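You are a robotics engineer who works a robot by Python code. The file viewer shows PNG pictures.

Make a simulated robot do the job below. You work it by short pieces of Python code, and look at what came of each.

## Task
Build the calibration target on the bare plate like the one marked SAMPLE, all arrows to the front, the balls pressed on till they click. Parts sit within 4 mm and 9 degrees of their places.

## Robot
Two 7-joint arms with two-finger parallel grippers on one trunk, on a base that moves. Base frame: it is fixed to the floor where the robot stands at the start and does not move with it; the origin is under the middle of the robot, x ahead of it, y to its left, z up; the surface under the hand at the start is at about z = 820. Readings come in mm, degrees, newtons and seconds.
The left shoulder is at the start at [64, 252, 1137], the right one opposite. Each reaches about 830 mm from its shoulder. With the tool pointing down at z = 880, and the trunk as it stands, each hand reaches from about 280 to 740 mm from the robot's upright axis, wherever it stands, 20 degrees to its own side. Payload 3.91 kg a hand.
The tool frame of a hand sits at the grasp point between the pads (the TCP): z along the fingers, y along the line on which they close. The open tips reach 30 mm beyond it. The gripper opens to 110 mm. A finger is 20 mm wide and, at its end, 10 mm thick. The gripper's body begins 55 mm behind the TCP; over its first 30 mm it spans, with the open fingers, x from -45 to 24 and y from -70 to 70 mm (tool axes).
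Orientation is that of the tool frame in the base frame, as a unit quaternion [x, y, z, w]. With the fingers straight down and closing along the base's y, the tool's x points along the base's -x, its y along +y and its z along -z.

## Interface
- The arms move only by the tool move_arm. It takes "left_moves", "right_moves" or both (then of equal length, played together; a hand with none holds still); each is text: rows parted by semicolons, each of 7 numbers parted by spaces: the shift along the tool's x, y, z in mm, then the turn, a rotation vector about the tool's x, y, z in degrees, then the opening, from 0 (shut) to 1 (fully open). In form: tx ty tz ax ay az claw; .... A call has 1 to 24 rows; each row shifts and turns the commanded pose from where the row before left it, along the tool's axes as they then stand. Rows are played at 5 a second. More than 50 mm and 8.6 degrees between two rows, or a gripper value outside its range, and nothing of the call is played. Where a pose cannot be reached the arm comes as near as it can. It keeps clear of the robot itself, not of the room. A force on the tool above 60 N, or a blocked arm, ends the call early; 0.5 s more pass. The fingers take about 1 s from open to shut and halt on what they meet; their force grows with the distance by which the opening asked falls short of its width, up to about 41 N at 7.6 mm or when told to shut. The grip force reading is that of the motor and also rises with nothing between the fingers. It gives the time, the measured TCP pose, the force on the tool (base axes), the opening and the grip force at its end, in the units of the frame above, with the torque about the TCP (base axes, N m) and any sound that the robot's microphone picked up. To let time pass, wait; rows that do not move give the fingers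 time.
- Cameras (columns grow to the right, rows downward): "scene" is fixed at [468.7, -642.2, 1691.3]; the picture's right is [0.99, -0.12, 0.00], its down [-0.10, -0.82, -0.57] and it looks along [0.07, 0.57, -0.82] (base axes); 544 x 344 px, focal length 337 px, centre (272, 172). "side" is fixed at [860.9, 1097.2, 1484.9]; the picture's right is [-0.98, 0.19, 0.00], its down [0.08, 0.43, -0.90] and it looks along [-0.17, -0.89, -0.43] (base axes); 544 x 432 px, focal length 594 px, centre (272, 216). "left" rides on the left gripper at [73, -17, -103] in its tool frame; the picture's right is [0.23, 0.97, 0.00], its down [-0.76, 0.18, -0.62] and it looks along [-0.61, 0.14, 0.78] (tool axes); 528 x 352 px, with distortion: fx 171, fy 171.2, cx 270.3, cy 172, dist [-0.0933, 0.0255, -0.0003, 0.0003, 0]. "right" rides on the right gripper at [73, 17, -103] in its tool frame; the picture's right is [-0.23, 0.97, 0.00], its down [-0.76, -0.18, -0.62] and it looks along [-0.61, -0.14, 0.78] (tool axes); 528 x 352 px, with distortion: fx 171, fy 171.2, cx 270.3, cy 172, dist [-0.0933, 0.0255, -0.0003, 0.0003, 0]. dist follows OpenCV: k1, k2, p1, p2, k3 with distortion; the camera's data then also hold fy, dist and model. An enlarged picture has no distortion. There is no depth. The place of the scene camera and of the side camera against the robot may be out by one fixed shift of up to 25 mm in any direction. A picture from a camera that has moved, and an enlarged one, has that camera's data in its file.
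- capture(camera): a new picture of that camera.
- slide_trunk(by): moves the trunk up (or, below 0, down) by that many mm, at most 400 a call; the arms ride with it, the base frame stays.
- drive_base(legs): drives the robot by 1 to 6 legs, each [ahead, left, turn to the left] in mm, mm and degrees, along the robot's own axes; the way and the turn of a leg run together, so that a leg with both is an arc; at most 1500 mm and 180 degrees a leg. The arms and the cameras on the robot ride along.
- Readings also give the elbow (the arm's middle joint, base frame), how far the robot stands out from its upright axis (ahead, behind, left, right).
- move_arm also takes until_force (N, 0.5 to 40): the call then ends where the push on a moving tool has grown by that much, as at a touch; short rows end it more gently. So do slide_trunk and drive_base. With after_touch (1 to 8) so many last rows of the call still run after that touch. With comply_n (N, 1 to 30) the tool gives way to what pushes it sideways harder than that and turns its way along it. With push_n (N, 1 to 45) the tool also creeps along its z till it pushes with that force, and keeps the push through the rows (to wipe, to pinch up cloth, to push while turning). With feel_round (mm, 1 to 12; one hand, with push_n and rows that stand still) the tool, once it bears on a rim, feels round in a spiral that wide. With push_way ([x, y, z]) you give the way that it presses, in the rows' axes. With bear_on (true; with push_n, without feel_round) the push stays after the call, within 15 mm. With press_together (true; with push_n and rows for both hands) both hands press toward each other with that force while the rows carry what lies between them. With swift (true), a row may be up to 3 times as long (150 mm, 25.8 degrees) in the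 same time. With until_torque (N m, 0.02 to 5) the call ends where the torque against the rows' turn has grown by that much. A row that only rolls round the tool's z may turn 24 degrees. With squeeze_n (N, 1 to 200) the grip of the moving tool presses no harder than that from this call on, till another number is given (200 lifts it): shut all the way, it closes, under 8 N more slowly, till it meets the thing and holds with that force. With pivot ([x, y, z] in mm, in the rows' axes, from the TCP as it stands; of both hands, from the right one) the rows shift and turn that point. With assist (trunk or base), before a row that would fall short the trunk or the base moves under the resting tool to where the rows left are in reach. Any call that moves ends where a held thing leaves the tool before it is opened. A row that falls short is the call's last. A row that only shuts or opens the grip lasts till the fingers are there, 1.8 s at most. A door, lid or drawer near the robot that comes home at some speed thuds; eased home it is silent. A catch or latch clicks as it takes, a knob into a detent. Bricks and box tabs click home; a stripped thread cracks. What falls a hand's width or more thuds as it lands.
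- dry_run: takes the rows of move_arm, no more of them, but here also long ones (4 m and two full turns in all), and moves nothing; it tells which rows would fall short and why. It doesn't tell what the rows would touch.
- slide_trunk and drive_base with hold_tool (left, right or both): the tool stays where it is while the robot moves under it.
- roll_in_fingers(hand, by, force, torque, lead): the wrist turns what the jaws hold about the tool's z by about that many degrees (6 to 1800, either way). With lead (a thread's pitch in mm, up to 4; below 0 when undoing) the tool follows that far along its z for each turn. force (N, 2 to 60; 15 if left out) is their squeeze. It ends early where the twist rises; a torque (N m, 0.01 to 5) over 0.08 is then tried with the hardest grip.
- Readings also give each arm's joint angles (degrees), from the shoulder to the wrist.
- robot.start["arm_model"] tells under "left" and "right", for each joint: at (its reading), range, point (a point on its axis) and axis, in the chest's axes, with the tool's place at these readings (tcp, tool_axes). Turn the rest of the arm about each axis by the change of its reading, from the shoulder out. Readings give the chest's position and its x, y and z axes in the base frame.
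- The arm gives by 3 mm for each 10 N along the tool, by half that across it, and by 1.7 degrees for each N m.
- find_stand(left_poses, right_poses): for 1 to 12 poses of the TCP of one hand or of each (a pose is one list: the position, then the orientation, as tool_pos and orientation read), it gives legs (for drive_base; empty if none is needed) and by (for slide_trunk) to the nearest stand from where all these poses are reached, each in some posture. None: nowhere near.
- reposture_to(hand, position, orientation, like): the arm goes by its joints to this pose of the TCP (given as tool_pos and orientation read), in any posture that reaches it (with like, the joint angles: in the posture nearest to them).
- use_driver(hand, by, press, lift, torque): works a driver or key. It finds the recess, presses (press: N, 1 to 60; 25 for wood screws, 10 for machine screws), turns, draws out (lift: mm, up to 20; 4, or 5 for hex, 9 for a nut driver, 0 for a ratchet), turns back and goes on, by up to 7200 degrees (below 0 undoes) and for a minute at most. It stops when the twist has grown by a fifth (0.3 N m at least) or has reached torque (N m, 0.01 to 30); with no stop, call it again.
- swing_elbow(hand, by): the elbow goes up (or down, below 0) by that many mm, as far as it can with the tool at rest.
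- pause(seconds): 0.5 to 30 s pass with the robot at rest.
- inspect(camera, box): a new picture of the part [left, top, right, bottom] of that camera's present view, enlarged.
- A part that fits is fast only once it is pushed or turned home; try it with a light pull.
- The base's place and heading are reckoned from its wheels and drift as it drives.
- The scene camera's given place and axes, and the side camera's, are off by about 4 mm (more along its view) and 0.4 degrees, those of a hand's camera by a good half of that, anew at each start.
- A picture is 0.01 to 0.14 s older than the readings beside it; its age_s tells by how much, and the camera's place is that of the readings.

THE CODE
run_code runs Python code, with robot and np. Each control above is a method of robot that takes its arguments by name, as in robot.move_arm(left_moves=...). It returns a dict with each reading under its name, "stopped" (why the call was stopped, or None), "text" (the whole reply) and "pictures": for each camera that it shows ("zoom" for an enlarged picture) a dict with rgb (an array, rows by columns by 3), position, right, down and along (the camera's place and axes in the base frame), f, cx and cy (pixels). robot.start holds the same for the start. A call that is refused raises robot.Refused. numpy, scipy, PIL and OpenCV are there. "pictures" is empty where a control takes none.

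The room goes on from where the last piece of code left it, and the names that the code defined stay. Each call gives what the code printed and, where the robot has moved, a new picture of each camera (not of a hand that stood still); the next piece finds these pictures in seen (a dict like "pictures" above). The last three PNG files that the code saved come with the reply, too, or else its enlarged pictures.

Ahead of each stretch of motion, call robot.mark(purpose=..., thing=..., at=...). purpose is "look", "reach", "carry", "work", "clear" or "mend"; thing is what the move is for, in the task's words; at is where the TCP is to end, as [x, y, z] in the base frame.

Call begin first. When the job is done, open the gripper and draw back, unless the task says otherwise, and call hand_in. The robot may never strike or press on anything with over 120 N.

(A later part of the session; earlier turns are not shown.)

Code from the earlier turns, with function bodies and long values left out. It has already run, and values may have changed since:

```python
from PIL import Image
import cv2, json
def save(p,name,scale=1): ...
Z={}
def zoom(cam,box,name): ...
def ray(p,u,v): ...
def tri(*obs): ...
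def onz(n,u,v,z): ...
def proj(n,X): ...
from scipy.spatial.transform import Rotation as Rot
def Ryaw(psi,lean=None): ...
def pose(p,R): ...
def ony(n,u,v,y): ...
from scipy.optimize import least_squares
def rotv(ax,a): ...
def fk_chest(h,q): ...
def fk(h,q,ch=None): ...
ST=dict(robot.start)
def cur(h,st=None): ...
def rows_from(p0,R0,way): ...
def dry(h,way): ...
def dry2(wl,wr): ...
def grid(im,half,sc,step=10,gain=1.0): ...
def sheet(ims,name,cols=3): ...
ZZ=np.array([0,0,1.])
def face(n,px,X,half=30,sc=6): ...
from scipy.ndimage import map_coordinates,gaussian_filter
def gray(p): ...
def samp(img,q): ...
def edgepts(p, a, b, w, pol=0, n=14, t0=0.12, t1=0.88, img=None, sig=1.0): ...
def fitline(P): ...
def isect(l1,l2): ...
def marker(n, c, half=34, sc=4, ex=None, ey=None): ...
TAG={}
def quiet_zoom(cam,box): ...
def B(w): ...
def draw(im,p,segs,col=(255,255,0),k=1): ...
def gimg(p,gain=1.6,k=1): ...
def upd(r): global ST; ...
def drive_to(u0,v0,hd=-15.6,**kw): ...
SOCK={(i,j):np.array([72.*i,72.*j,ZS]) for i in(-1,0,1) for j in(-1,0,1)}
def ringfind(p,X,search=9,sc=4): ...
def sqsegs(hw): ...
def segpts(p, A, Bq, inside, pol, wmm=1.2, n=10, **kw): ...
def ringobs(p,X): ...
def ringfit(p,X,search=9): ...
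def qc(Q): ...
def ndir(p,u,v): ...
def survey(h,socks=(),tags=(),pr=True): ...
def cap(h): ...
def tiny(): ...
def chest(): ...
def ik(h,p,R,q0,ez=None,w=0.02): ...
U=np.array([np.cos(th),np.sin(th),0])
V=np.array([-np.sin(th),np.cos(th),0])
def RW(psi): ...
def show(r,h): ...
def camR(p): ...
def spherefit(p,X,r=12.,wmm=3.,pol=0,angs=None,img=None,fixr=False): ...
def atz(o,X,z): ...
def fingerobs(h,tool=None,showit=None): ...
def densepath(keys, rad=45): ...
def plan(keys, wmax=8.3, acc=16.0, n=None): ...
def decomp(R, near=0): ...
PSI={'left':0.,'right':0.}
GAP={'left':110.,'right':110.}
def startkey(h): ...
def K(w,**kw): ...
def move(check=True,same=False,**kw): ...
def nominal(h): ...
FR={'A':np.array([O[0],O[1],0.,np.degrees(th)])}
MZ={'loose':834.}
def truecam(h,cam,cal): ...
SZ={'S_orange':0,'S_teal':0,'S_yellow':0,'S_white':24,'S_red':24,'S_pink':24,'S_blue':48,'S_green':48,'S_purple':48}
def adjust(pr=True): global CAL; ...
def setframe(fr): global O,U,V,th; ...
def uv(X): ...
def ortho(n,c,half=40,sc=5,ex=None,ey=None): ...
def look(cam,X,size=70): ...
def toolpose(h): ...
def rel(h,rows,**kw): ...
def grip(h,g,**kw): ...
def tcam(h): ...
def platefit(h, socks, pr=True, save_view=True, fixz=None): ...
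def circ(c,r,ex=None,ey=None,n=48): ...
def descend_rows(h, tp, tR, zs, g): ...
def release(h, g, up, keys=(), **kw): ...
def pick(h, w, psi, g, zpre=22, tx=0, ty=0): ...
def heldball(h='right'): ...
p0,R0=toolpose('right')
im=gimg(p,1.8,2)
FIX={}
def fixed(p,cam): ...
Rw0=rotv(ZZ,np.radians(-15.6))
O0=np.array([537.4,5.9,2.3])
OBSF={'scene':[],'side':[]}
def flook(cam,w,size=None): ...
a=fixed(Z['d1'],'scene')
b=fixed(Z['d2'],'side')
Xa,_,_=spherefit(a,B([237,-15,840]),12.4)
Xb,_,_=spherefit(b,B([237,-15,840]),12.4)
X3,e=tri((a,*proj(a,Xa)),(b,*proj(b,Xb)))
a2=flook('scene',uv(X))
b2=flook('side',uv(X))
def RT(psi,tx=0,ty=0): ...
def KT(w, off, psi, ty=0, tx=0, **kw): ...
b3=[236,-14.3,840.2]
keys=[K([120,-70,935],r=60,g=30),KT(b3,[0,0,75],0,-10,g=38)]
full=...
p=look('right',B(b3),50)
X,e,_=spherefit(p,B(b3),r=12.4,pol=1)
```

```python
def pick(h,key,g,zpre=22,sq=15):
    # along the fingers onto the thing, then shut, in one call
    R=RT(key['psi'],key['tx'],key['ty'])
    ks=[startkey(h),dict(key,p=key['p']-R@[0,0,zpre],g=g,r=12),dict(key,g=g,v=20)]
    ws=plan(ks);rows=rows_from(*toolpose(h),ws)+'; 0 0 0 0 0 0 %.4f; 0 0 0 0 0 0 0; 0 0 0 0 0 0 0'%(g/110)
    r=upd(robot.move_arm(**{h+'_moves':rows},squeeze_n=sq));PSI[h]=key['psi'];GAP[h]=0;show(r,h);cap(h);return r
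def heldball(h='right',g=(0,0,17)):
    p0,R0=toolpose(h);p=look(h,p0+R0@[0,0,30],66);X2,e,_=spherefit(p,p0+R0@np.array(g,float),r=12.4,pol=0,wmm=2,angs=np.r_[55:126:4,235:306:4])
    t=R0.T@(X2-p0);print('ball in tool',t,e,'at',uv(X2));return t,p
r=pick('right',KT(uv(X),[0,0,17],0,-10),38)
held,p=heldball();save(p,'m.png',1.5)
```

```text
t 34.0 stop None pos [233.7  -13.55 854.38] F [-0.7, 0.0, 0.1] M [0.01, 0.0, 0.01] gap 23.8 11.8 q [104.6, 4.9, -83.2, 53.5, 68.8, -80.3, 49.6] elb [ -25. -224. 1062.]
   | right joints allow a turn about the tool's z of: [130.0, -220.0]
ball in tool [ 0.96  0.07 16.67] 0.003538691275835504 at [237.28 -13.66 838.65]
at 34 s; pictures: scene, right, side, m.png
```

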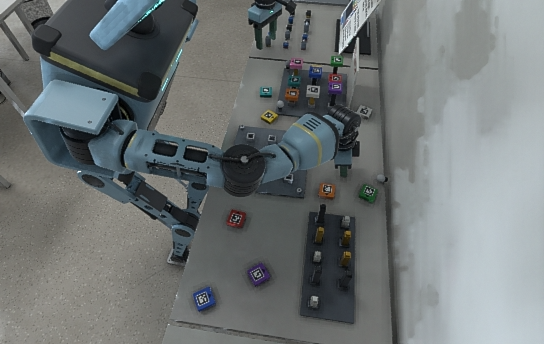

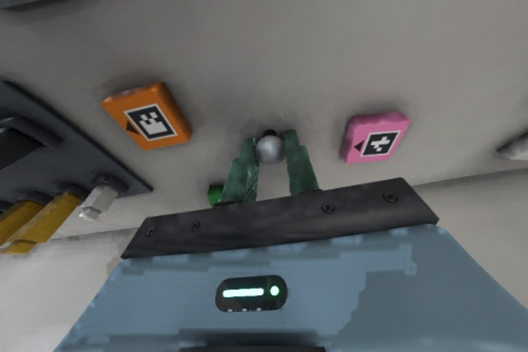

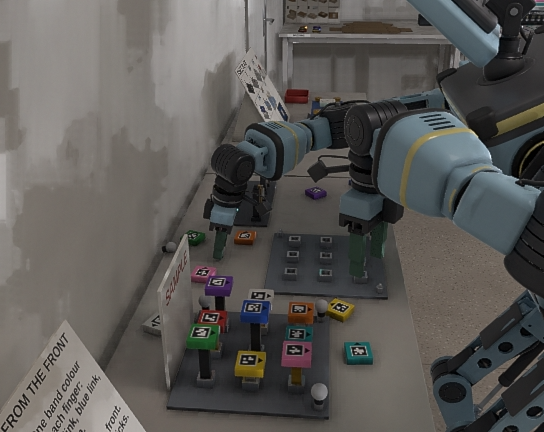

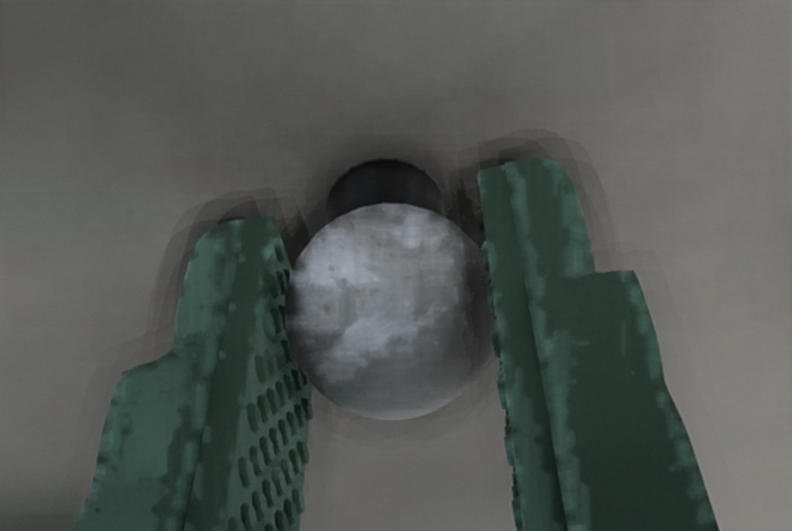

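```python
robot.mark(purpose='carry',thing='ball',at=KT([-108,112,858.2],held,0,-10)['p'].tolist())
r=move(check=False,right=[KT([236,-13.5,862],held,0,-10,r=15,v=20),KT([215,-5,880],held,0,-10,v=25,g=0)])
h2,p=heldball(g=held)
assert np.linalg.norm(h2-held)<.6 and not r['stopped']
r=move(check=False,right=[KT([-80,102,886],held,0,-10,r=25,v=36),KT([-108,112,882],held,0,-10,v=30,g=0)])
assert not r['stopped']
platefit('right',[(-1,0),(-1,1),(0,0),(0,1),(-1,-1),(0,-1)])
held,p=heldball(g=held);p0,R0=toolpose('right');p=look('right',p0+R0@[5,0,40],66);im=gimg(p,1.8,2)
draw(im,p,circ(B([-108,112,838]),7),k=2);draw(im,p,circ(p0+R0@held-20*ZZ,7.2),(255,0,0),k=2);Image.fromarray(im).save('m.png');print(decomp(R0))
```

```text
t 35.3 stop None pos [210.15  -5.15 896.78] F [0.0, 1.2, 0.2] M [-0.02, 0.02, 0.01] gap 23.2 12.4 q [107.0, 7.7, -81.4, 63.4, 69.6, -86.2, 55.0] elb [ -23. -239. 1080.]
   | right joints allow a turn about the tool's z of: [120.0, -230.0]
ball in tool [-0.39 -0.32 19.5 ] 0.10212326412826567 at [214.46  -5.57 878.33]
Traceback (most recent call last):
  File "code46", line 5, in <module>
    assert np.linalg.norm(h2-held)<.6 and not r['stopped']
           ^^^^^^^^^^^^^^^^^^^^^^^^^^^^^^^^^^^^^^^^^^^^^^^
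AssertionError
at 35 s; pictures: scene, right, side, 312_zoom.png
```

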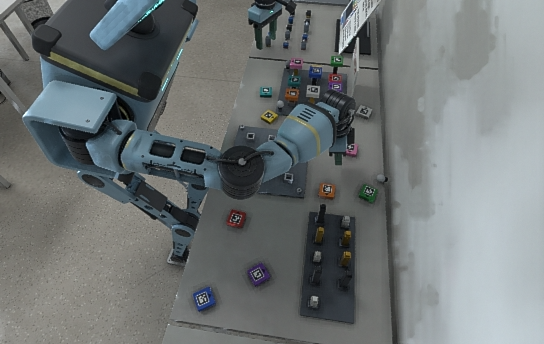

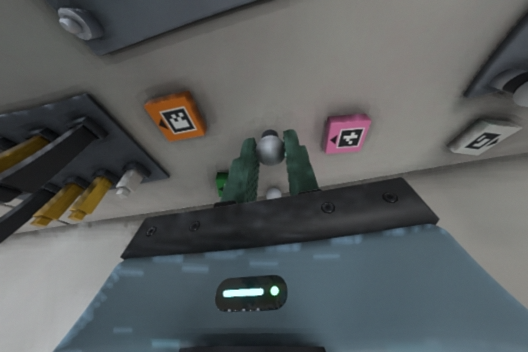

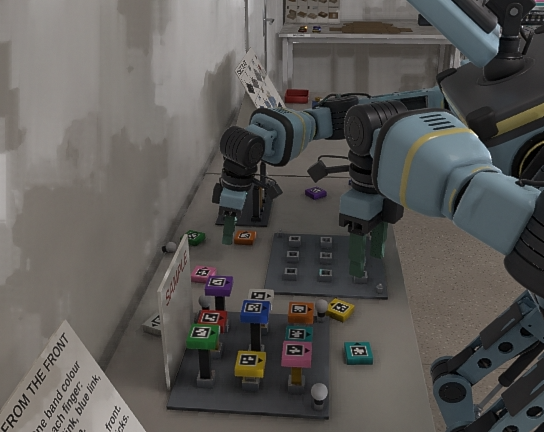

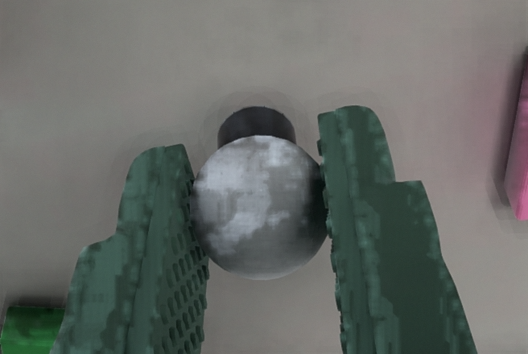

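```python
r=move(check=False,right=[KT([-80,102,886],held,0,-10,r=25,v=36),KT([-108,112,882],held,0,-10,v=30,g=0)])
assert not r['stopped']
platefit('right',[(-1,0),(-1,1),(0,0),(0,1),(-1,-1),(0,-1)])
h2,p=heldball(g=held);p0,R0=toolpose('right');p=look('right',p0+R0@[5,0,40],66);im=gimg(p,1.8,2)
def sphc(p,X,r):
    o=p['position'];d=X-o;D=np.linalg.norm(d);d=d/D;e1=np.cross(d,p['down']);e1/=np.linalg.norm(e1);return circ(X,D*np.tan(np.arcsin(r/D)),e1,np.cross(d,e1))
draw(im,p,circ(B([-108,112,838]),7),k=2);draw(im,p,circ(p0+R0@held-20*ZZ,7.2),(255,0,0),k=2);draw(im,p,sphc(p,p0+R0@held,12.4)[::2],(0,255,0),k=2);Image.fromarray(im).save('m.png');print(decomp(R0))
```

```text
t 36.9 stop stopped in row 7 (right hand): the held thing left the tool; the commanded pose is now the measured one pos [ 90.22  39.93 897.78] F [0.0, 0.6, -0.1] M [0.02, 0.02, -0.01] gap 11.2 0.0 q [104.4, 10.5, -82.6, 91.3, 67.5, -93.4, 79.0] elb [ -25. -258. 1068.]
   | right joints allow a turn about the tool's z of: [110.0, -250.0]
   | stopped in row 7 (right hand): the held thing left the tool; the commanded pose is now the measured one
Traceback (most recent call last):
  File "code47", line 3, in <module>
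    assert not r['stopped']
           ^^^^^^^^^^^^^^^^
AssertionError
at 38 s; pictures: scene, right, side
```

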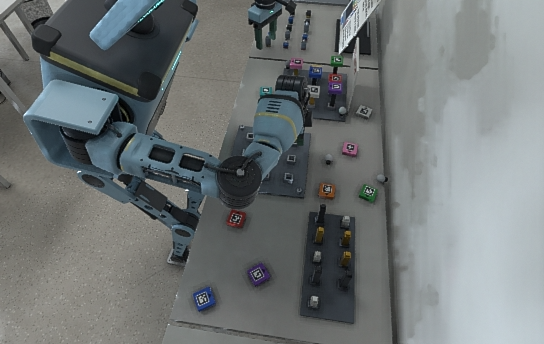

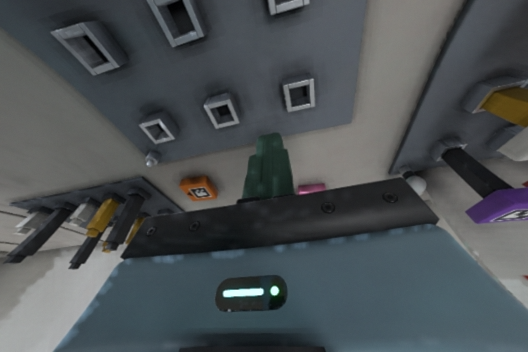

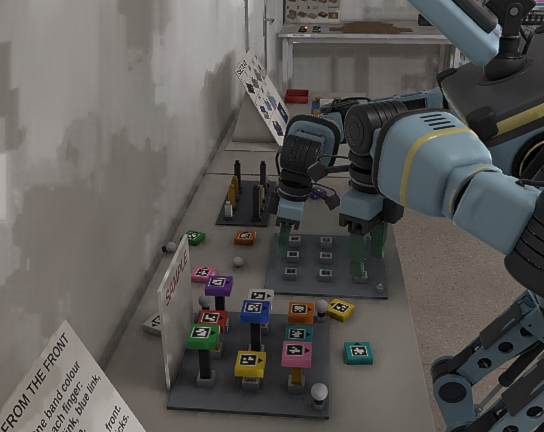

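```python
print(r['text'])
k0=dict(KT([215,-5,880],held,0,-10),g=0)
w=plan([k0,KT([-80,102,886],held,0,-10,r=25,v=36),KT([-108,112,882],held,0,-10,v=30,g=0)])
print(rows_from(k0['p'],RT(0,0,-10),w).replace('; ','\n'))
a=flook('scene',[175,10,832]);b=flook('side',[175,10,832]);Z['e1']=a;Z['e2']=b
sheet([gimg(a,1.5),gimg(b,1.8)],'m.png',2)
```

```text
clock: 36.9
left_tool_pos: [563.3, 334.2, 1044.9]
left_orientation: [0.921, -0.39, 0.001, 0.002]
left_contact_force: [-0.4, 0.2, -0.6]
left_moment: [0.0, -0.01, 0.0]
left_finger_gap: 58.5
left_finger_force: 0.1
left_joint angles: [144.2, 71.0, -99.4, 131.6, -72.5, 96.2, 30.7]
left_elbow: [464.0, 624.2, 1191.5]
right_tool_pos: [625.5, 13.3, 899.8]
right_orientation: [0.138, 0.986, -0.013, 0.09]
right_contact_force: [0.0, 0.6, -0.1]
right_moment: [0.02, 0.02, -0.01]
right_finger_gap: 11.2
right_finger_force: 0.0
right_joint angles: [104.4, 10.5, -82.6, 91.3, 67.5, -93.4, 79.0]
right_elbow: [431.8, -240.8, 1069.9]
right joints allow a turn about the tool's z of: [110.0, -250.0]
trunk travel left (down, up): [-398.0, 116.0]
robot x, y, heading: [132.9, 139.4, -15.5]
stands out: [542.0, 291.0, 625.0, 344.0]
chest position: [177.2, 127.0, 1143.8]
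chest axes: [[0.8577, -0.2417, -0.4538], [0.2713, 0.9625, 0.0002], [0.4368, -0.1233, 0.8911]]
stopped in row 7 (right hand): the held thing left the tool; the commanded pose is now the measured one
7.25 2.68 -1.43 0.000 0.000 0.000 0.0000
21.46 7.93 -4.23 0.000 0.000 0.000 0.0000
31.97 11.82 -6.31 0.000 0.000 0.000 0.0000
32.70 12.09 -6.45 0.000 0.000 0.000 0.0000
32.70 12.09 -6.45 0.000 0.000 0.000 0.0000
32.70 12.09 -6.45 0.000 0.000 0.000 0.0000
32.70 12.09 -6.45 0.000 0.000 0.000 0.0000
32.70 12.09 -6.45 0.000 0.000 0.000 0.0000
32.70 12.09 -6.45 0.000 0.000 0.000 0.0000
31.72 11.64 -5.37 0.000 0.000 0.000 0.0000
21.84 7.82 -1.74 0.000 0.000 0.000 0.0000
7.31 2.59 -0.25 0.000 0.000 0.000 0.0000
at 38 s; pictures: m.png
```

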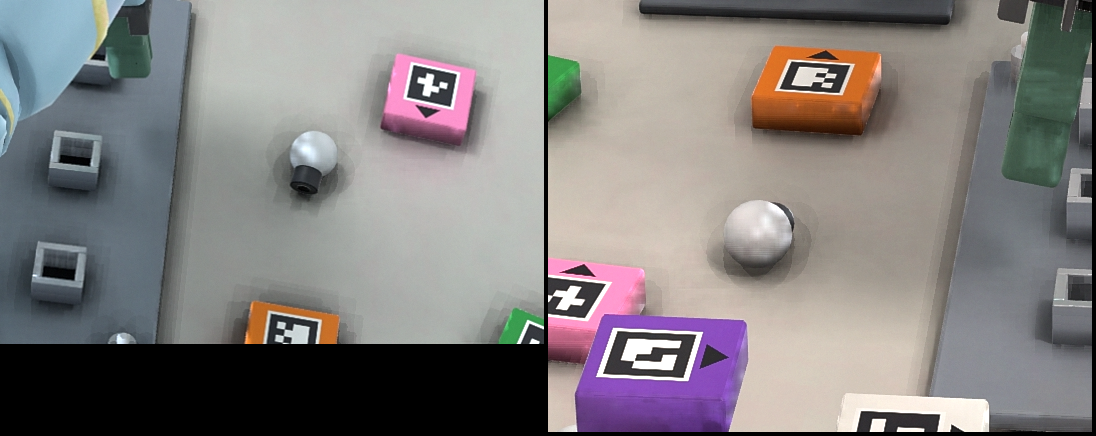

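```python
setframe(FR['A'])
a=fixed(Z['c3'],'scene');a9=fixed(Z['c9'],'scene');b=fixed(Z['s5'],'side')
for n,pa,qa,qb in [('blk',a,(203,33),(304,193)),('wh',a,(343,104),(154,284)),('y',a,(188,172),(322,193)),('y',a,(351,193),(171,188)),('wh',a9,(195,14),(334,194)),('y',a9,(328,16),(189,145)),('blk',a9,(198,83),(342,62)),('blk',a9,(338,103),(203,58))]:
    X,e=tri((pa,*qa),(b,*qb));print(n,uv(X),round(e[0],2))
print('wh',uv(onz(a9,181,223,B([0,0,870])[2])))
def boxsegs(c,hw,z0,z1,R=None):
    R=np.array([U,V,ZZ]).T if R is None else R
    C=[np.array([sx*hw,sy*hw,0]) for sx,sy in((-1,-1),(1,-1),(1,1),(-1,1))];S=[]
    for i in range(4):
        for z in(z0,z1): S.append((c+R@(C[i]+[0,0,z]),c+R@(C[(i+1)%4]+[0,0,z])))
        S.append((c+R@(C[i]+[0,0,z0]),c+R@(C[i]+[0,0,z1])))
    return S
b=flook('side',[205,-250,870]);im=gimg(b,2.2,2)
for (u_,v_),L in {(172,-198.5):84,(242,-198.5):36,(242,-254.5):60,(242,-366.5):84}.items():
    c=B([u_,v_,826]);draw(im,b,boxsegs(c,8,10,L)+boxsegs(c,5,L,L+8),k=2)
Image.fromarray(im).save('m.png')
```

```text
blk [ 174.45 -199.56  916.16] 0.18
wh [ 244.45 -199.13  868.52] 0.5
y [ 173.52 -255.63  892.57] 0.59
y [ 244.33 -255.18  892.87] 0.39
wh [ 173.69 -311.15  868.49] 0.23
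y [ 243.4  -311.32  891.9 ] 1.04
blk [ 174.25 -367.17  916.18] 0.5
blk [ 244.31 -367.1   916.32] 0.45
wh [ 174.28 -424.09  870.  ]
at 38 s; pictures: m.png
```

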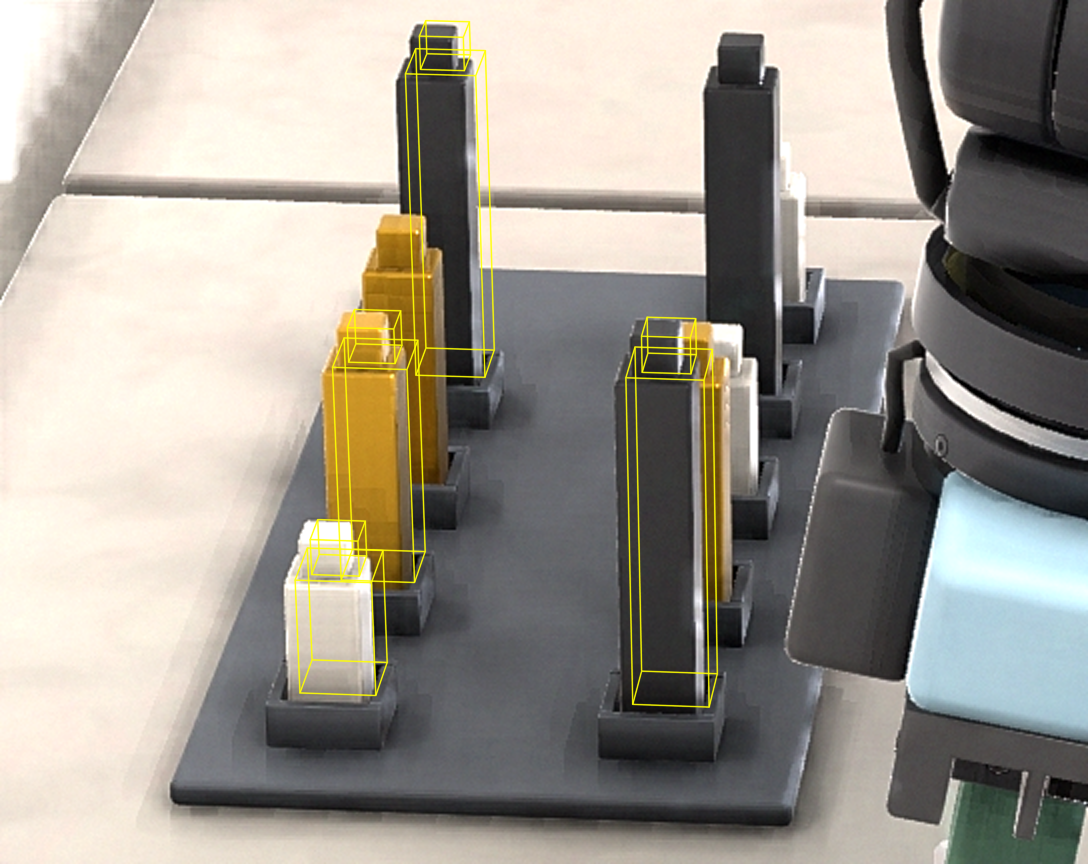

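```python
ZT=818.5;ZR=824.5
GAP['right']=0
RACK={'k1':(174.3,-199.4,84),'y1':(174.2,-255.4,60),'w1':(174.2,-311.3,36),'k2':(174.2,-367.2,84),'w2':(174.2,-423.2,36),'w3':(244.3,-199.3,36),'y2':(244.3,-255.3,60),'y3':(244.3,-311.3,60),'k3':(244.3,-367.2,84)}
GR={84:40.,60:30.,36:20.}   # how far the post's foot lies beyond the fingertips
u_,v_,L=RACK['k1'];zg=ZR+GR[L]+30
robot.mark(purpose='reach',thing='tall post',at=B([u_,v_,zg]).tolist())
r=move(right=[K([125,-70,965],r=80,g=25,psi=0),K([u_,v_,965],psi=0,g=34,r=30),K([u_,v_,zg+25],psi=0,g=34,v=25)])
platefit('right',[(1,-1),(1,0),(1,1)])
p=look('right',B([u_,v_,880]),75);im=gimg(p,3,2);c=B([u_,v_,ZR]);draw(im,p,boxsegs(c,8,10,L)+boxsegs(c,5,L,L+8),k=2)
sheet([gimg(p,3,1),cv2.resize(im,None,fx=.5,fy=.5,interpolation=cv2.INTER_AREA)],'m.png',2)
```

```text
t 41.2 stop None pos [ 174.73 -202.13  916.78] F [-0.7, 0.0, -0.7] M [0.01, -0.01, -0.02] gap 33.6 0.3 q [105.5, 35.0, -75.9, 80.2, 79.4, -95.9, 43.7] elb [ -67. -392. 1085.]
   | right joints allow a turn about the tool's z of: [130.0, -210.0]
(1, -1) [-5.  5.] 0 None None False
(1, 0) [-5.  5.] 0 None None False
(1, 1) [-5.  5.] 0 None None False
too few sockets
at 41 s; pictures: scene, right, side, m.png
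```

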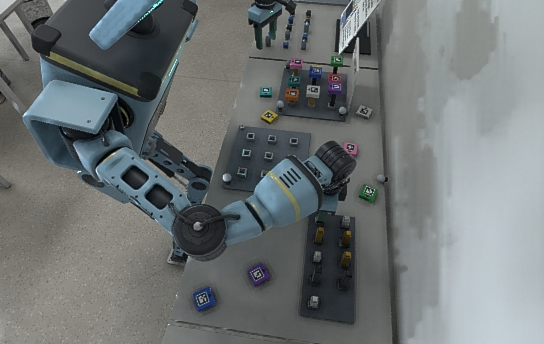

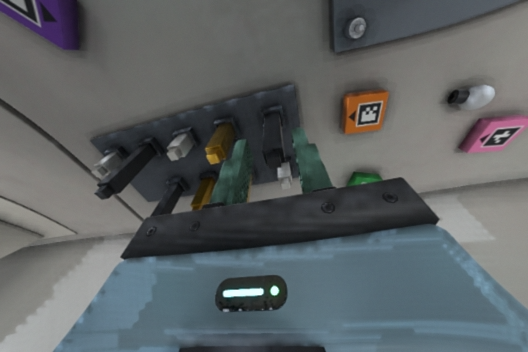

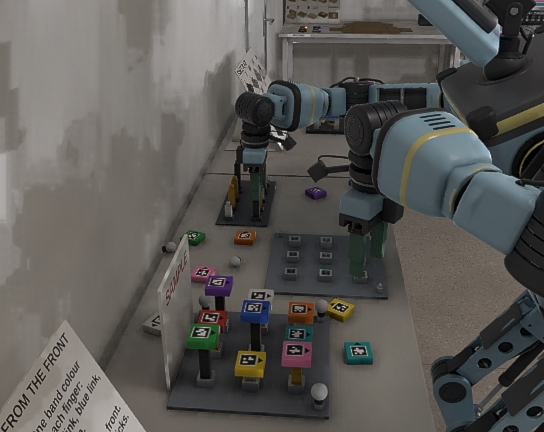

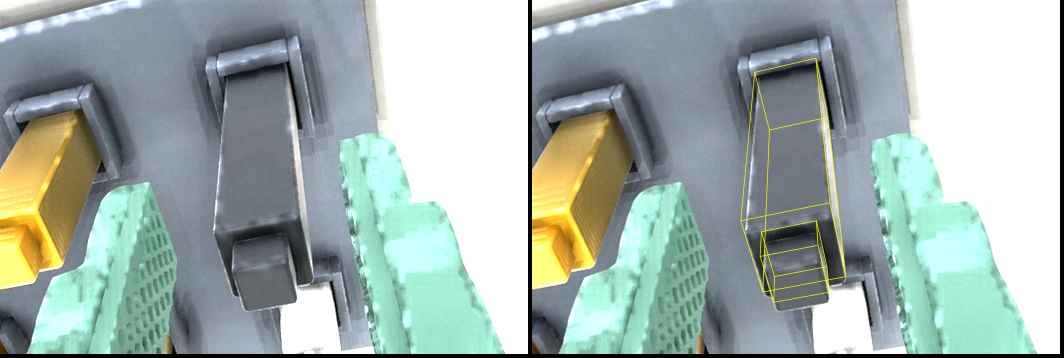

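```python
from scipy.ndimage import gaussian_filter1d
def hit(o,P,box,shr=.25):
    # does the sight line from o to the points P pass through the box (centre, axes, half sizes)?
    c,R,hs=box;hs=np.asarray(hs,float)-shr;a=(o-c)@R;d=(P-c)@R-a
    with np.errstate(divide='ignore',invalid='ignore'):
        t1=(-hs-a)/d;t2=(hs-a)/d
    lo=np.minimum(t1,t2).max(1);hi=np.maximum(t1,t2).min(1);return (lo<hi)&(lo<.999)&(hi>0)
def handboxes(h,m=.8):
    p0,R0=toolpose(h);g=ST[h+'_finger_gap']/2;bs=[]
    for s in(-1,1):
        bs.append((p0+R0@[0,s*(g+5.5),-12],R0,[10+m,5.5+m,42+m]));bs.append((p0+R0@[0,s*(g+9),-25],R0,[11+m,9+m,32+m]))
    bs.append((p0+R0@[0,0,-80],R0,[25,60,28]));return bs
def boxedges(hs,z0,z1,step=1.,bev=.25):
    # sample points and directions of the edges of an upright box, in its own frame
    hx,hy=hs;E=[]
    C=[np.array([sx*(hx-bev),sy*(hy-bev),0]) for sx,sy in((-1,-1),(1,-1),(1,1),(-1,1))]
    for i in range(4):
        for a,b in[(C[i]+[0,0,z0+bev],C[(i+1)%4]+[0,0,z0+bev]),(C[i]+[0,0,z1-bev],C[(i+1)%4]+[0,0,z1-bev]),(C[i]+[0,0,z0],C[i]+[0,0,z1])]:
            Ln=np.linalg.norm(b-a);n=int(min(Ln/step,22))
            for t in np.linspace(1.2/Ln,1-1.2/Ln,n): E.append(np.r_[a+(b-a)*t,(b-a)/Ln])
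    return np.array(E)
def gradimg(p,sig=1.0):
    if '_gx' not in p:
        im=np.sqrt(np.asarray(p['rgb']).astype(float)+4)
        p['_gx']=np.stack([gaussian_filter(im[...,c],sig,order=(0,1)) for c in range(3)]);p['_gy']=np.stack([gaussian_filter(im[...,c],sig,order=(1,0)) for c in range(3)])
    return p['_gx'],p['_gy']
def escore(p,q,nr):
    gx,gy=gradimg(p);g=sum((samp(gx[c],q)*nr[...,0]+samp(gy[c],q)*nr[...,1])**2 for c in range(3));return np.sqrt(g)
def modelfit(p,E,c,R,boxes,occ,dofs,rng,prior=None,pr=True):
    # E: edge samples in the model's frame; boxes: the model's own solids; dofs: rows of (shift 3, turn 3) in the model's frame
    o=np.asarray(p['position']);P=c+E[:,:3]@R.T;vis=np.ones(len(E),bool)
    for bc,hs in boxes: vis&=~hit(o,P,(c+R@np.asarray(bc,float),R,hs),.6)
    for b in occ: vis&=~hit(o,P,b,0)
    q=proj(p,P);Hh,Ww=p['rgb'].shape[:2];vis&=(q[:,0]>6)&(q[:,0]<Ww-6)&(q[:,1]>6)&(q[:,1]<Hh-6)
    E=E[vis];D=np.array(dofs,float)
    def at(x):
        d=np.asarray(x)@D;Rr=R@Rot.from_rotvec(np.radians(d[3:])).as_matrix();return c+R@d[:3],Rr
    def pq(x):
        cc,Rr=at(x);return proj(p,cc+E[:,:3]@Rr.T)
    q0=pq(np.zeros(len(D)));t=proj(p,c+(E[:,:3]+.1*E[:,3:])@R.T)-q0;t/=np.linalg.norm(t,axis=1)[:,None];nr=np.stack([t[:,1],-t[:,0]],1)
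    J=np.stack([((pq(np.eye(len(D))[k]*.1)-q0)*nr).sum(1)*10 for k in range(len(D))],1)
    s=np.arange(-45,45.01,.25);S=escore(p,q0[:,None,:]+s[None,:,None]*nr[:,None,:],nr[:,None,:]);S=np.sqrt(np.minimum(S,.8))
    import itertools
    def tot(X):
        k=np.clip(np.round((X@J.T+45)*4).astype(int),0,len(s)-1);return S[np.arange(len(E))[None,:],k].mean(1)
    x=np.zeros(len(D));rg=np.array(rng,float);n=int(round(9000**(1/len(D))))|1;n=min(n,41)
    for it in range(3):
        X=x+np.array(list(itertools.product(*[np.linspace(-r_,r_,n) for r_ in rg])));v=tot(X)
        if prior is not None: v=v-.004*((X/np.asarray(prior))**2).sum(1)
        x=X[np.argmax(v)];rg=rg*3/n
    cc,Rr=at(x)
    if pr: print('fit',x,'score',round(float(v.max()),3),len(E))
    return cc,Rr,pq(x),x
def dots(p,q,gain=2.5,k=2):
    im=gimg(p,gain,k)
    for a in q: cv2.circle(im,(int(round((a[0]*k-.5)*16)),int(round((a[1]*k-.5)*16))),14,(255,0,0),-1,cv2.LINE_AA,4)
    return im
RWm=lambda:np.array([U,V,ZZ]).T
def postmodel(L): return np.r_[boxedges((8,8),0,L),boxedges((5,5),L,L+8)],[([0,0,L/2],[8,8,L/2]),([0,0,L+4],[5,5,4])]
X_,Y_,Z_,RX,RY,RZ=np.eye(6)
def rackpost(h,name):
    u_,v_,L=RACK[name];E,bx=postmodel(L);E=E[E[:,2]>11.5];c=B([u_,v_,ZR]);p=look(h,c+[0,0,L*.7],50+L*.25)
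    cc,Rr,q,x=modelfit(p,E,c,RWm(),bx,handboxes(h),[X_,Y_,Z_],[3,3,3],prior=[3,3,2])
    return uv(cc),dots(p,q)
w,im=rackpost('right','k1');print(w,uv(toolpose('right')[0]));Image.fromarray(im).save('m.png')
```

```text
fit [2.85 0.01 0.2 ] score 0.722 188
[ 177.15 -199.39  824.7 ] [ 176.05 -201.62  918.06]
at 41 s; pictures: m.png
```

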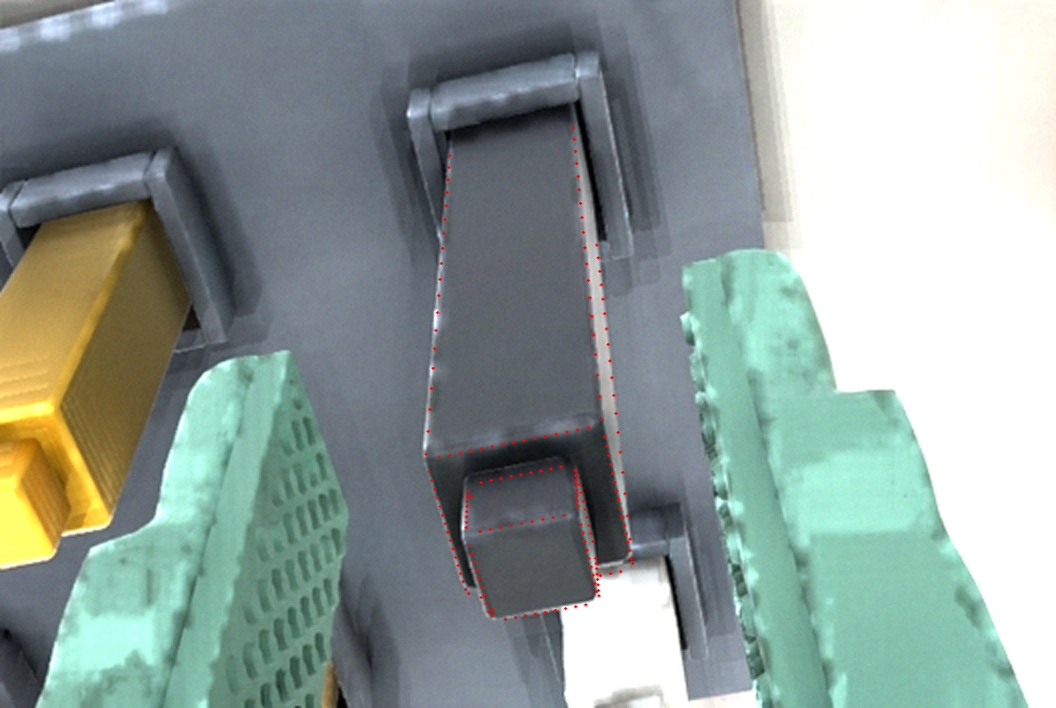

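```python
def heldpost(h,L,guess,free=True):
    p0,R0=toolpose(h);E,bx=postmodel(L);Rp=R0@np.diag([-1.,1,-1]);c=p0+R0@np.asarray(guess,float)
    p=look(h,p0+R0@[0,0,guess[2]-L*.62],52+L*.3)
    cc,Rr,q,x=modelfit(p,E,c,Rp,bx,handboxes(h),[X_,Y_,Z_],[2,.6,2.5],prior=[3,1,2.5])
    t=R0.T@(cc-p0);print('post foot in tool',t,'at',uv(cc));return t,dots(p,q)
r=pick('right',K(w+[0,0,70],psi=0),34,zpre=12,sq=25)
assert 13<ST['right_finger_gap']<17.5 and not r['stopped']
robot.mark(purpose='carry',thing='tall post',at=B([72,-72,896]).tolist())
r=move(check=False,right=[K([w[0],w[1],932],psi=0,r=18,v=25),K([80,-82,932],r=15,v=36),K([72,-72,924],psi=0,g=0,v=25)])
assert not r['stopped']
platefit('right',[(1,-1),(1,0),(1,1),(0,-1),(0,0),(0,1)])
held,im=heldpost('right',84,[0,0,70]);Image.fromarray(im).save('m.png')
```

```text
t 43.2 stop None pos [ 175.87 -198.88  895.08] F [-1.2, 0.5, 0.2] M [0.01, 0.01, 0.0] gap 15.4 22.6 q [103.2, 34.6, -76.1, 79.7, 77.9, -93.5, 44.0] elb [ -65. -390. 1068.]
   | right joints allow a turn about the tool's z of: [130.0, -210.0]
t 45.3 stop None pos [ 72.35 -70.78 923.38] F [0.0, 0.7, -0.1] M [-0.02, 0.02, 0.0] gap 15.4 22.1 q [104.9, 27.4, -77.6, 101.2, 80.7, -98.6, 72.2] elb [ -47. -354. 1075.]
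   | right joints allow a turn about the tool's z of: [100.0, -240.0]
(1, -1) [1.57 0.48] 0.62 [-0.01 12.84  8.86] 0.12942515368494245 False
(1, 0) [1.3  0.68] 0.86 [ 0.   12.52  8.71] 0.02367158930999924 True
(1, 1) [1.25 0.85] 0.82 [ 0.   12.52  8.69] 0.01930953643632627 True
(0, -1) [1.24 0.56] 0.83 [-0.   12.69  8.45] 0.12027467567144079 False
(0, 0) [1.24 0.79] 0.84 [ 0.01 12.41  8.83] 0.13595418120437586 False
(0, 1) [1.13 0.94] 0.32 [ 0.01 12.4   8.82] 0.127785609033781 False
frame change [1.23 0.18 0.42 0.03] res 0.005403106953906445 2
fit [-1.04  0.44  1.41] score 0.761 120
post foot in tool [ 1.04  0.44 68.59] at [ 70.75 -70.92 856.04]
at 45 s; pictures: scene, right, side, m.png
```

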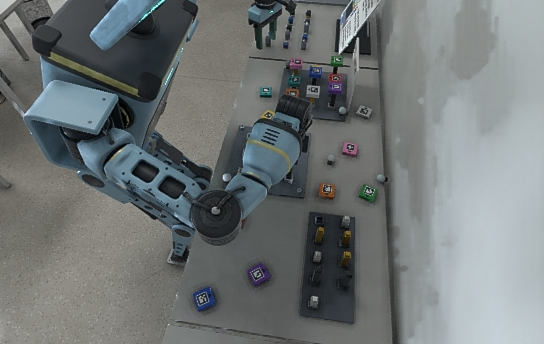

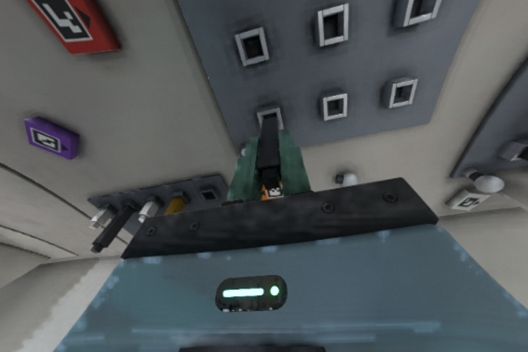

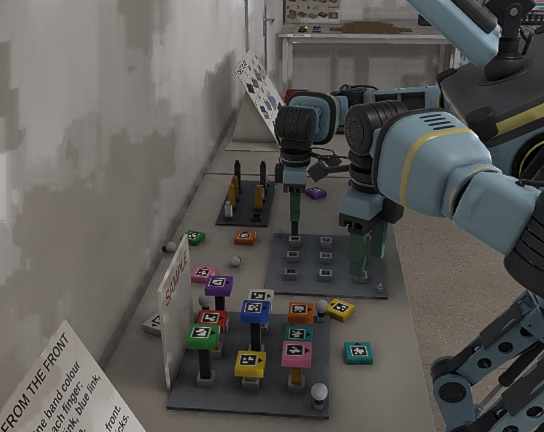

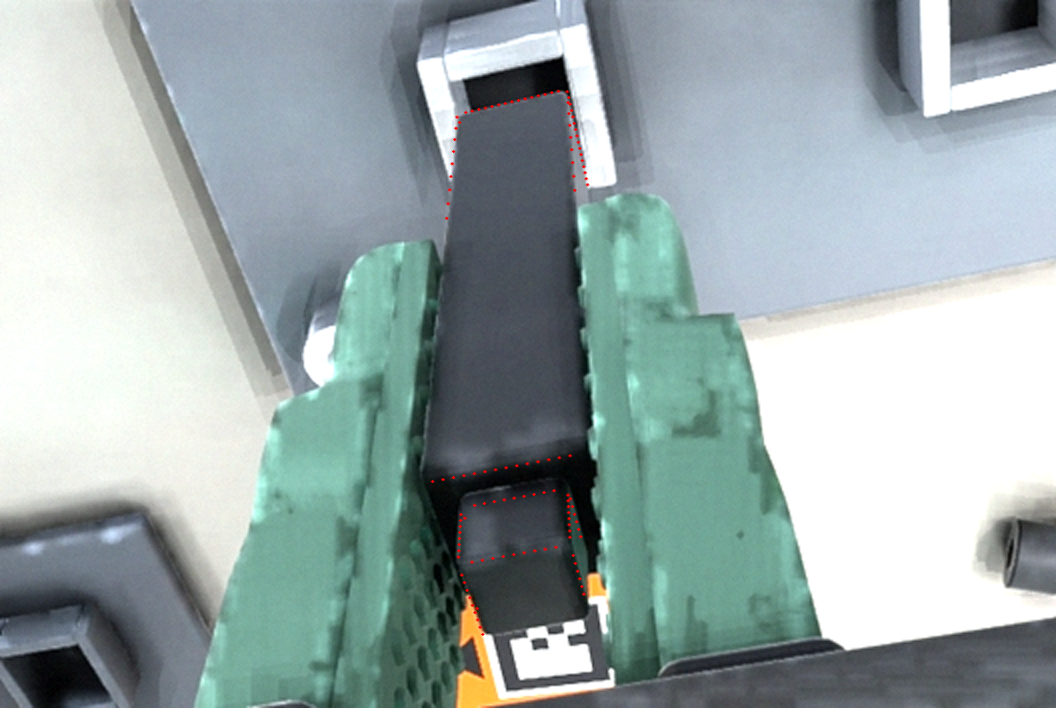

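```python
def sidecheck(cam,L,foot,s,h='right',hi=36):
    p=flook(cam,(np.asarray(foot)+SOCK[s])/2+[0,0,10]);E,bx=postmodel(L);E=np.r_[boxedges((8,8),0,hi)];E=E[E[:,2]<hi-.5]
    X1,sc,x,e=ringfit(p,B(SOCK[s]),3)
    oth=[]
    for t in SOCK:
        q=proj(p,B(SOCK[t]))
        if t!=s and 40<q[0]<p['rgb'].shape[1]-40 and 30<q[1]<p['rgb'].shape[0]-30:
            Y1,sc2,x2,e2=ringfit(p,B(SOCK[t]),3)
            if sc2>.4: oth.append((uv(Y1)-SOCK[t])[:2])
    cc,Rr,q,x=modelfit(p,E,B(foot),RWm(),bx,handboxes(h),[X_,Z_],[2.5,3])
    print(cam,'socket off',(uv(X1)-SOCK[s])[:2],round(sc,2),'others',np.array(oth).round(2).tolist(),'foot',uv(cc));return dots(p,q,2.2,1)
foot=uv(toolpose('right')[0]+toolpose('right')[1]@held)
sheet([sidecheck('side',84,foot,(1,-1)),sidecheck('scene',84,foot,(1,-1))],'m.png',2);print(foot,decomp(toolpose('right')[1]),decomp(cur('right')[1]))
```

```text
fit [ 0.85 -2.23] score 0.894 91
side socket off [-0.18 -0.43] 0.81 others [[-0.18, -0.06], [-0.1, -0.26], [-0.27, -0.37]] foot [ 71.61 -70.92 853.8 ]
fit [ 0.83 -3.24] score 0.731 61
scene socket off [-0.05 -0.07] 0.42 others [] foot [ 71.58 -70.92 852.8 ]
[ 70.75 -70.92 856.04] [ 0.2  -0.02  0.1 ] [0.1  0.02 0.11]
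at 45 s; pictures: m.png
```

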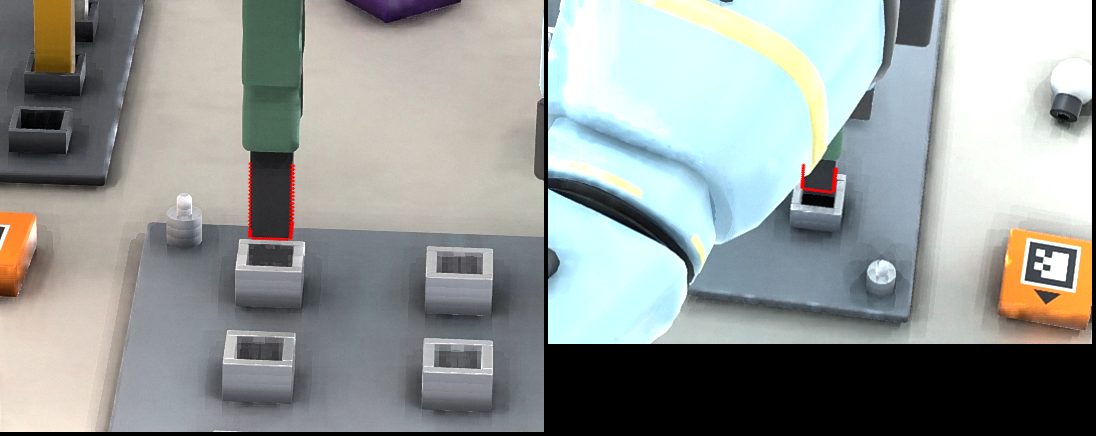

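```python
import itertools
def multifit(ps,E0,c,R,boxes,occ,dofs,rng,prior=None,pr=True,wts=None):
    D=np.array(dofs,float);s=np.arange(-45,45.01,.25);data=[]
    def at(x):
        d=np.asarray(x)@D;return c+R@d[:3],R@Rot.from_rotvec(np.radians(d[3:])).as_matrix()
    for p in ps:
        o=np.asarray(p['position']);P=c+E0[:,:3]@R.T;vis=np.ones(len(E0),bool)
        for bc,hs in boxes: vis&=~hit(o,P,(c+R@np.asarray(bc,float),R,hs),.6)
        for b in occ: vis&=~hit(o,P,b,0)
        q=proj(p,P);Hh,Ww=p['rgb'].shape[:2];vis&=(q[:,0]>6)&(q[:,0]<Ww-6)&(q[:,1]>6)&(q[:,1]<Hh-6);E=E0[vis]
        def pq(x,p=p,E=E):
            cc,Rr=at(x);return np.atleast_2d(proj(p,cc+E[:,:3]@Rr.T))
        q0=pq(np.zeros(len(D)));t=np.atleast_2d(proj(p,c+(E[:,:3]+.1*E[:,3:])@R.T))-q0;t/=np.linalg.norm(t,axis=1)[:,None];nr=np.stack([t[:,1],-t[:,0]],1)
        J=np.stack([((pq(np.eye(len(D))[k]*.1)-q0)*nr).sum(1)*10 for k in range(len(D))],1)
        S=escore(p,q0[:,None,:]+s[None,:,None]*nr[:,None,:],nr[:,None,:]);S=np.sqrt(S/(1+S/1.5));data.append((J,S,pq))
    def each(X): return [S[np.arange(len(J))[None,:],np.clip(np.round((X@J.T+45)*4).astype(int),0,len(s)-1)].mean(1) for J,S,_ in data]
    x=np.zeros(len(D));rg=np.array(rng,float);n=min(int(round(12000**(1/len(D))))|1,41)
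    for it in range(4):
        X=x+np.array(list(itertools.product(*[np.linspace(-r_,r_,n) for r_ in rg])));v=np.average(each(X),0,weights=wts)
        if prior is not None: v=v-.004*((X/np.asarray(prior))**2).sum(1)
        x=X[np.argmax(v)];rg=rg*4/n
    if pr: print('fit',x,'scores',[round(float(a[0]),2) for a in each(x[None])],[len(d[0]) for d in data])
    return (*at(x),[d[2](x) for d in data],x)
def sidepic(cam,w):
    p=flook(cam,w);d=[]
    if cam=='side': p['position']=p['position']+.18*U
    return p
def footfit(h,L,guess,cams=('side',)):
    p0,R0=toolpose(h);_,bx=postmodel(L);hi=min(L,guess[2]-30+14);E=boxedges((8,8),0,hi);E=E[E[:,2]<hi-.5]
    Rp=R0@np.diag([-1.,1,-1]);c=p0+R0@np.asarray(guess,float);ps=[look(h,c+[0,0,12],50)]+[sidepic(cam,uv(c)+[0,0,8]) for cam in cams]
    cc,Rr,qs,x=multifit(ps,E,c,Rp,bx,handboxes(h),[X_,Y_,Z_],[2.2,.7,2.2],prior=[3,.8,1.5 if cams else .4])
    t=R0.T@(cc-p0);print('foot in tool',t,'at',uv(cc));sheet([dots(p,q,2.2,1) for p,q in zip(ps,qs)],'m.png',2);return t
held=footfit('right',84,[0,.1,70])
def insert(h,s,held,psi=0,until=6):
    tR=RW(psi);tp=B([SOCK[s][0],SOCK[s][1],826])-tR@held;dz=(toolpose(h)[0]-tp)[2]
    zs=[dz-(dz-18.5)*.45,18.5,15.5,12,8,4.5,2,.5,-.8,-1.6]
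    r=rel(h,descend_rows(h,tp,tR,zs,0),until_force=until);return r
assert abs(held[0])<1 and abs(held[1])<.5
r=insert('right',(1,-1),held)
platefit('right',[(1,0),(1,1),(0,-1),(0,0),(0,1)],pr=False)
print('foot',uv(toolpose('right')[0]+toolpose('right')[1]@held))
```

```text
fit [ 0.05  0.13 -1.31] scores [0.76, 0.91] [58, 75]
foot in tool [-0.05  0.23 71.31] at [ 71.85 -71.13 853.32]
t 48.1 stop stopped in row 10 (right hand): the force on the tool changed by as much as was asked; the commanded pose now lies on the row's line, as far along as the tool got pos [ 71.08 -72.82 897.26] F [0.3, -0.2, 1.0] M [0.02, -0.02, 0.04] gap 15.4 22.5 q [102.2, 27.6, -78.8, 100.8, 78.0, -96.5, 72.0] elb [ -52. -353. 1060.]
   | right joints allow a turn about the tool's z of: [100.0, -240.0]
   | stopped in row 10 (right hand): the force on the tool changed by as much as was asked; the commanded pose now lies on the row's line, as far along as the tool got
frame change [ 0.34  1.04 -0.34 -0.08] res 0.08048350266028592 3
foot [ 71.89 -71.79 826.19]
at 48 s; pictures: scene, right, side, m.png
```

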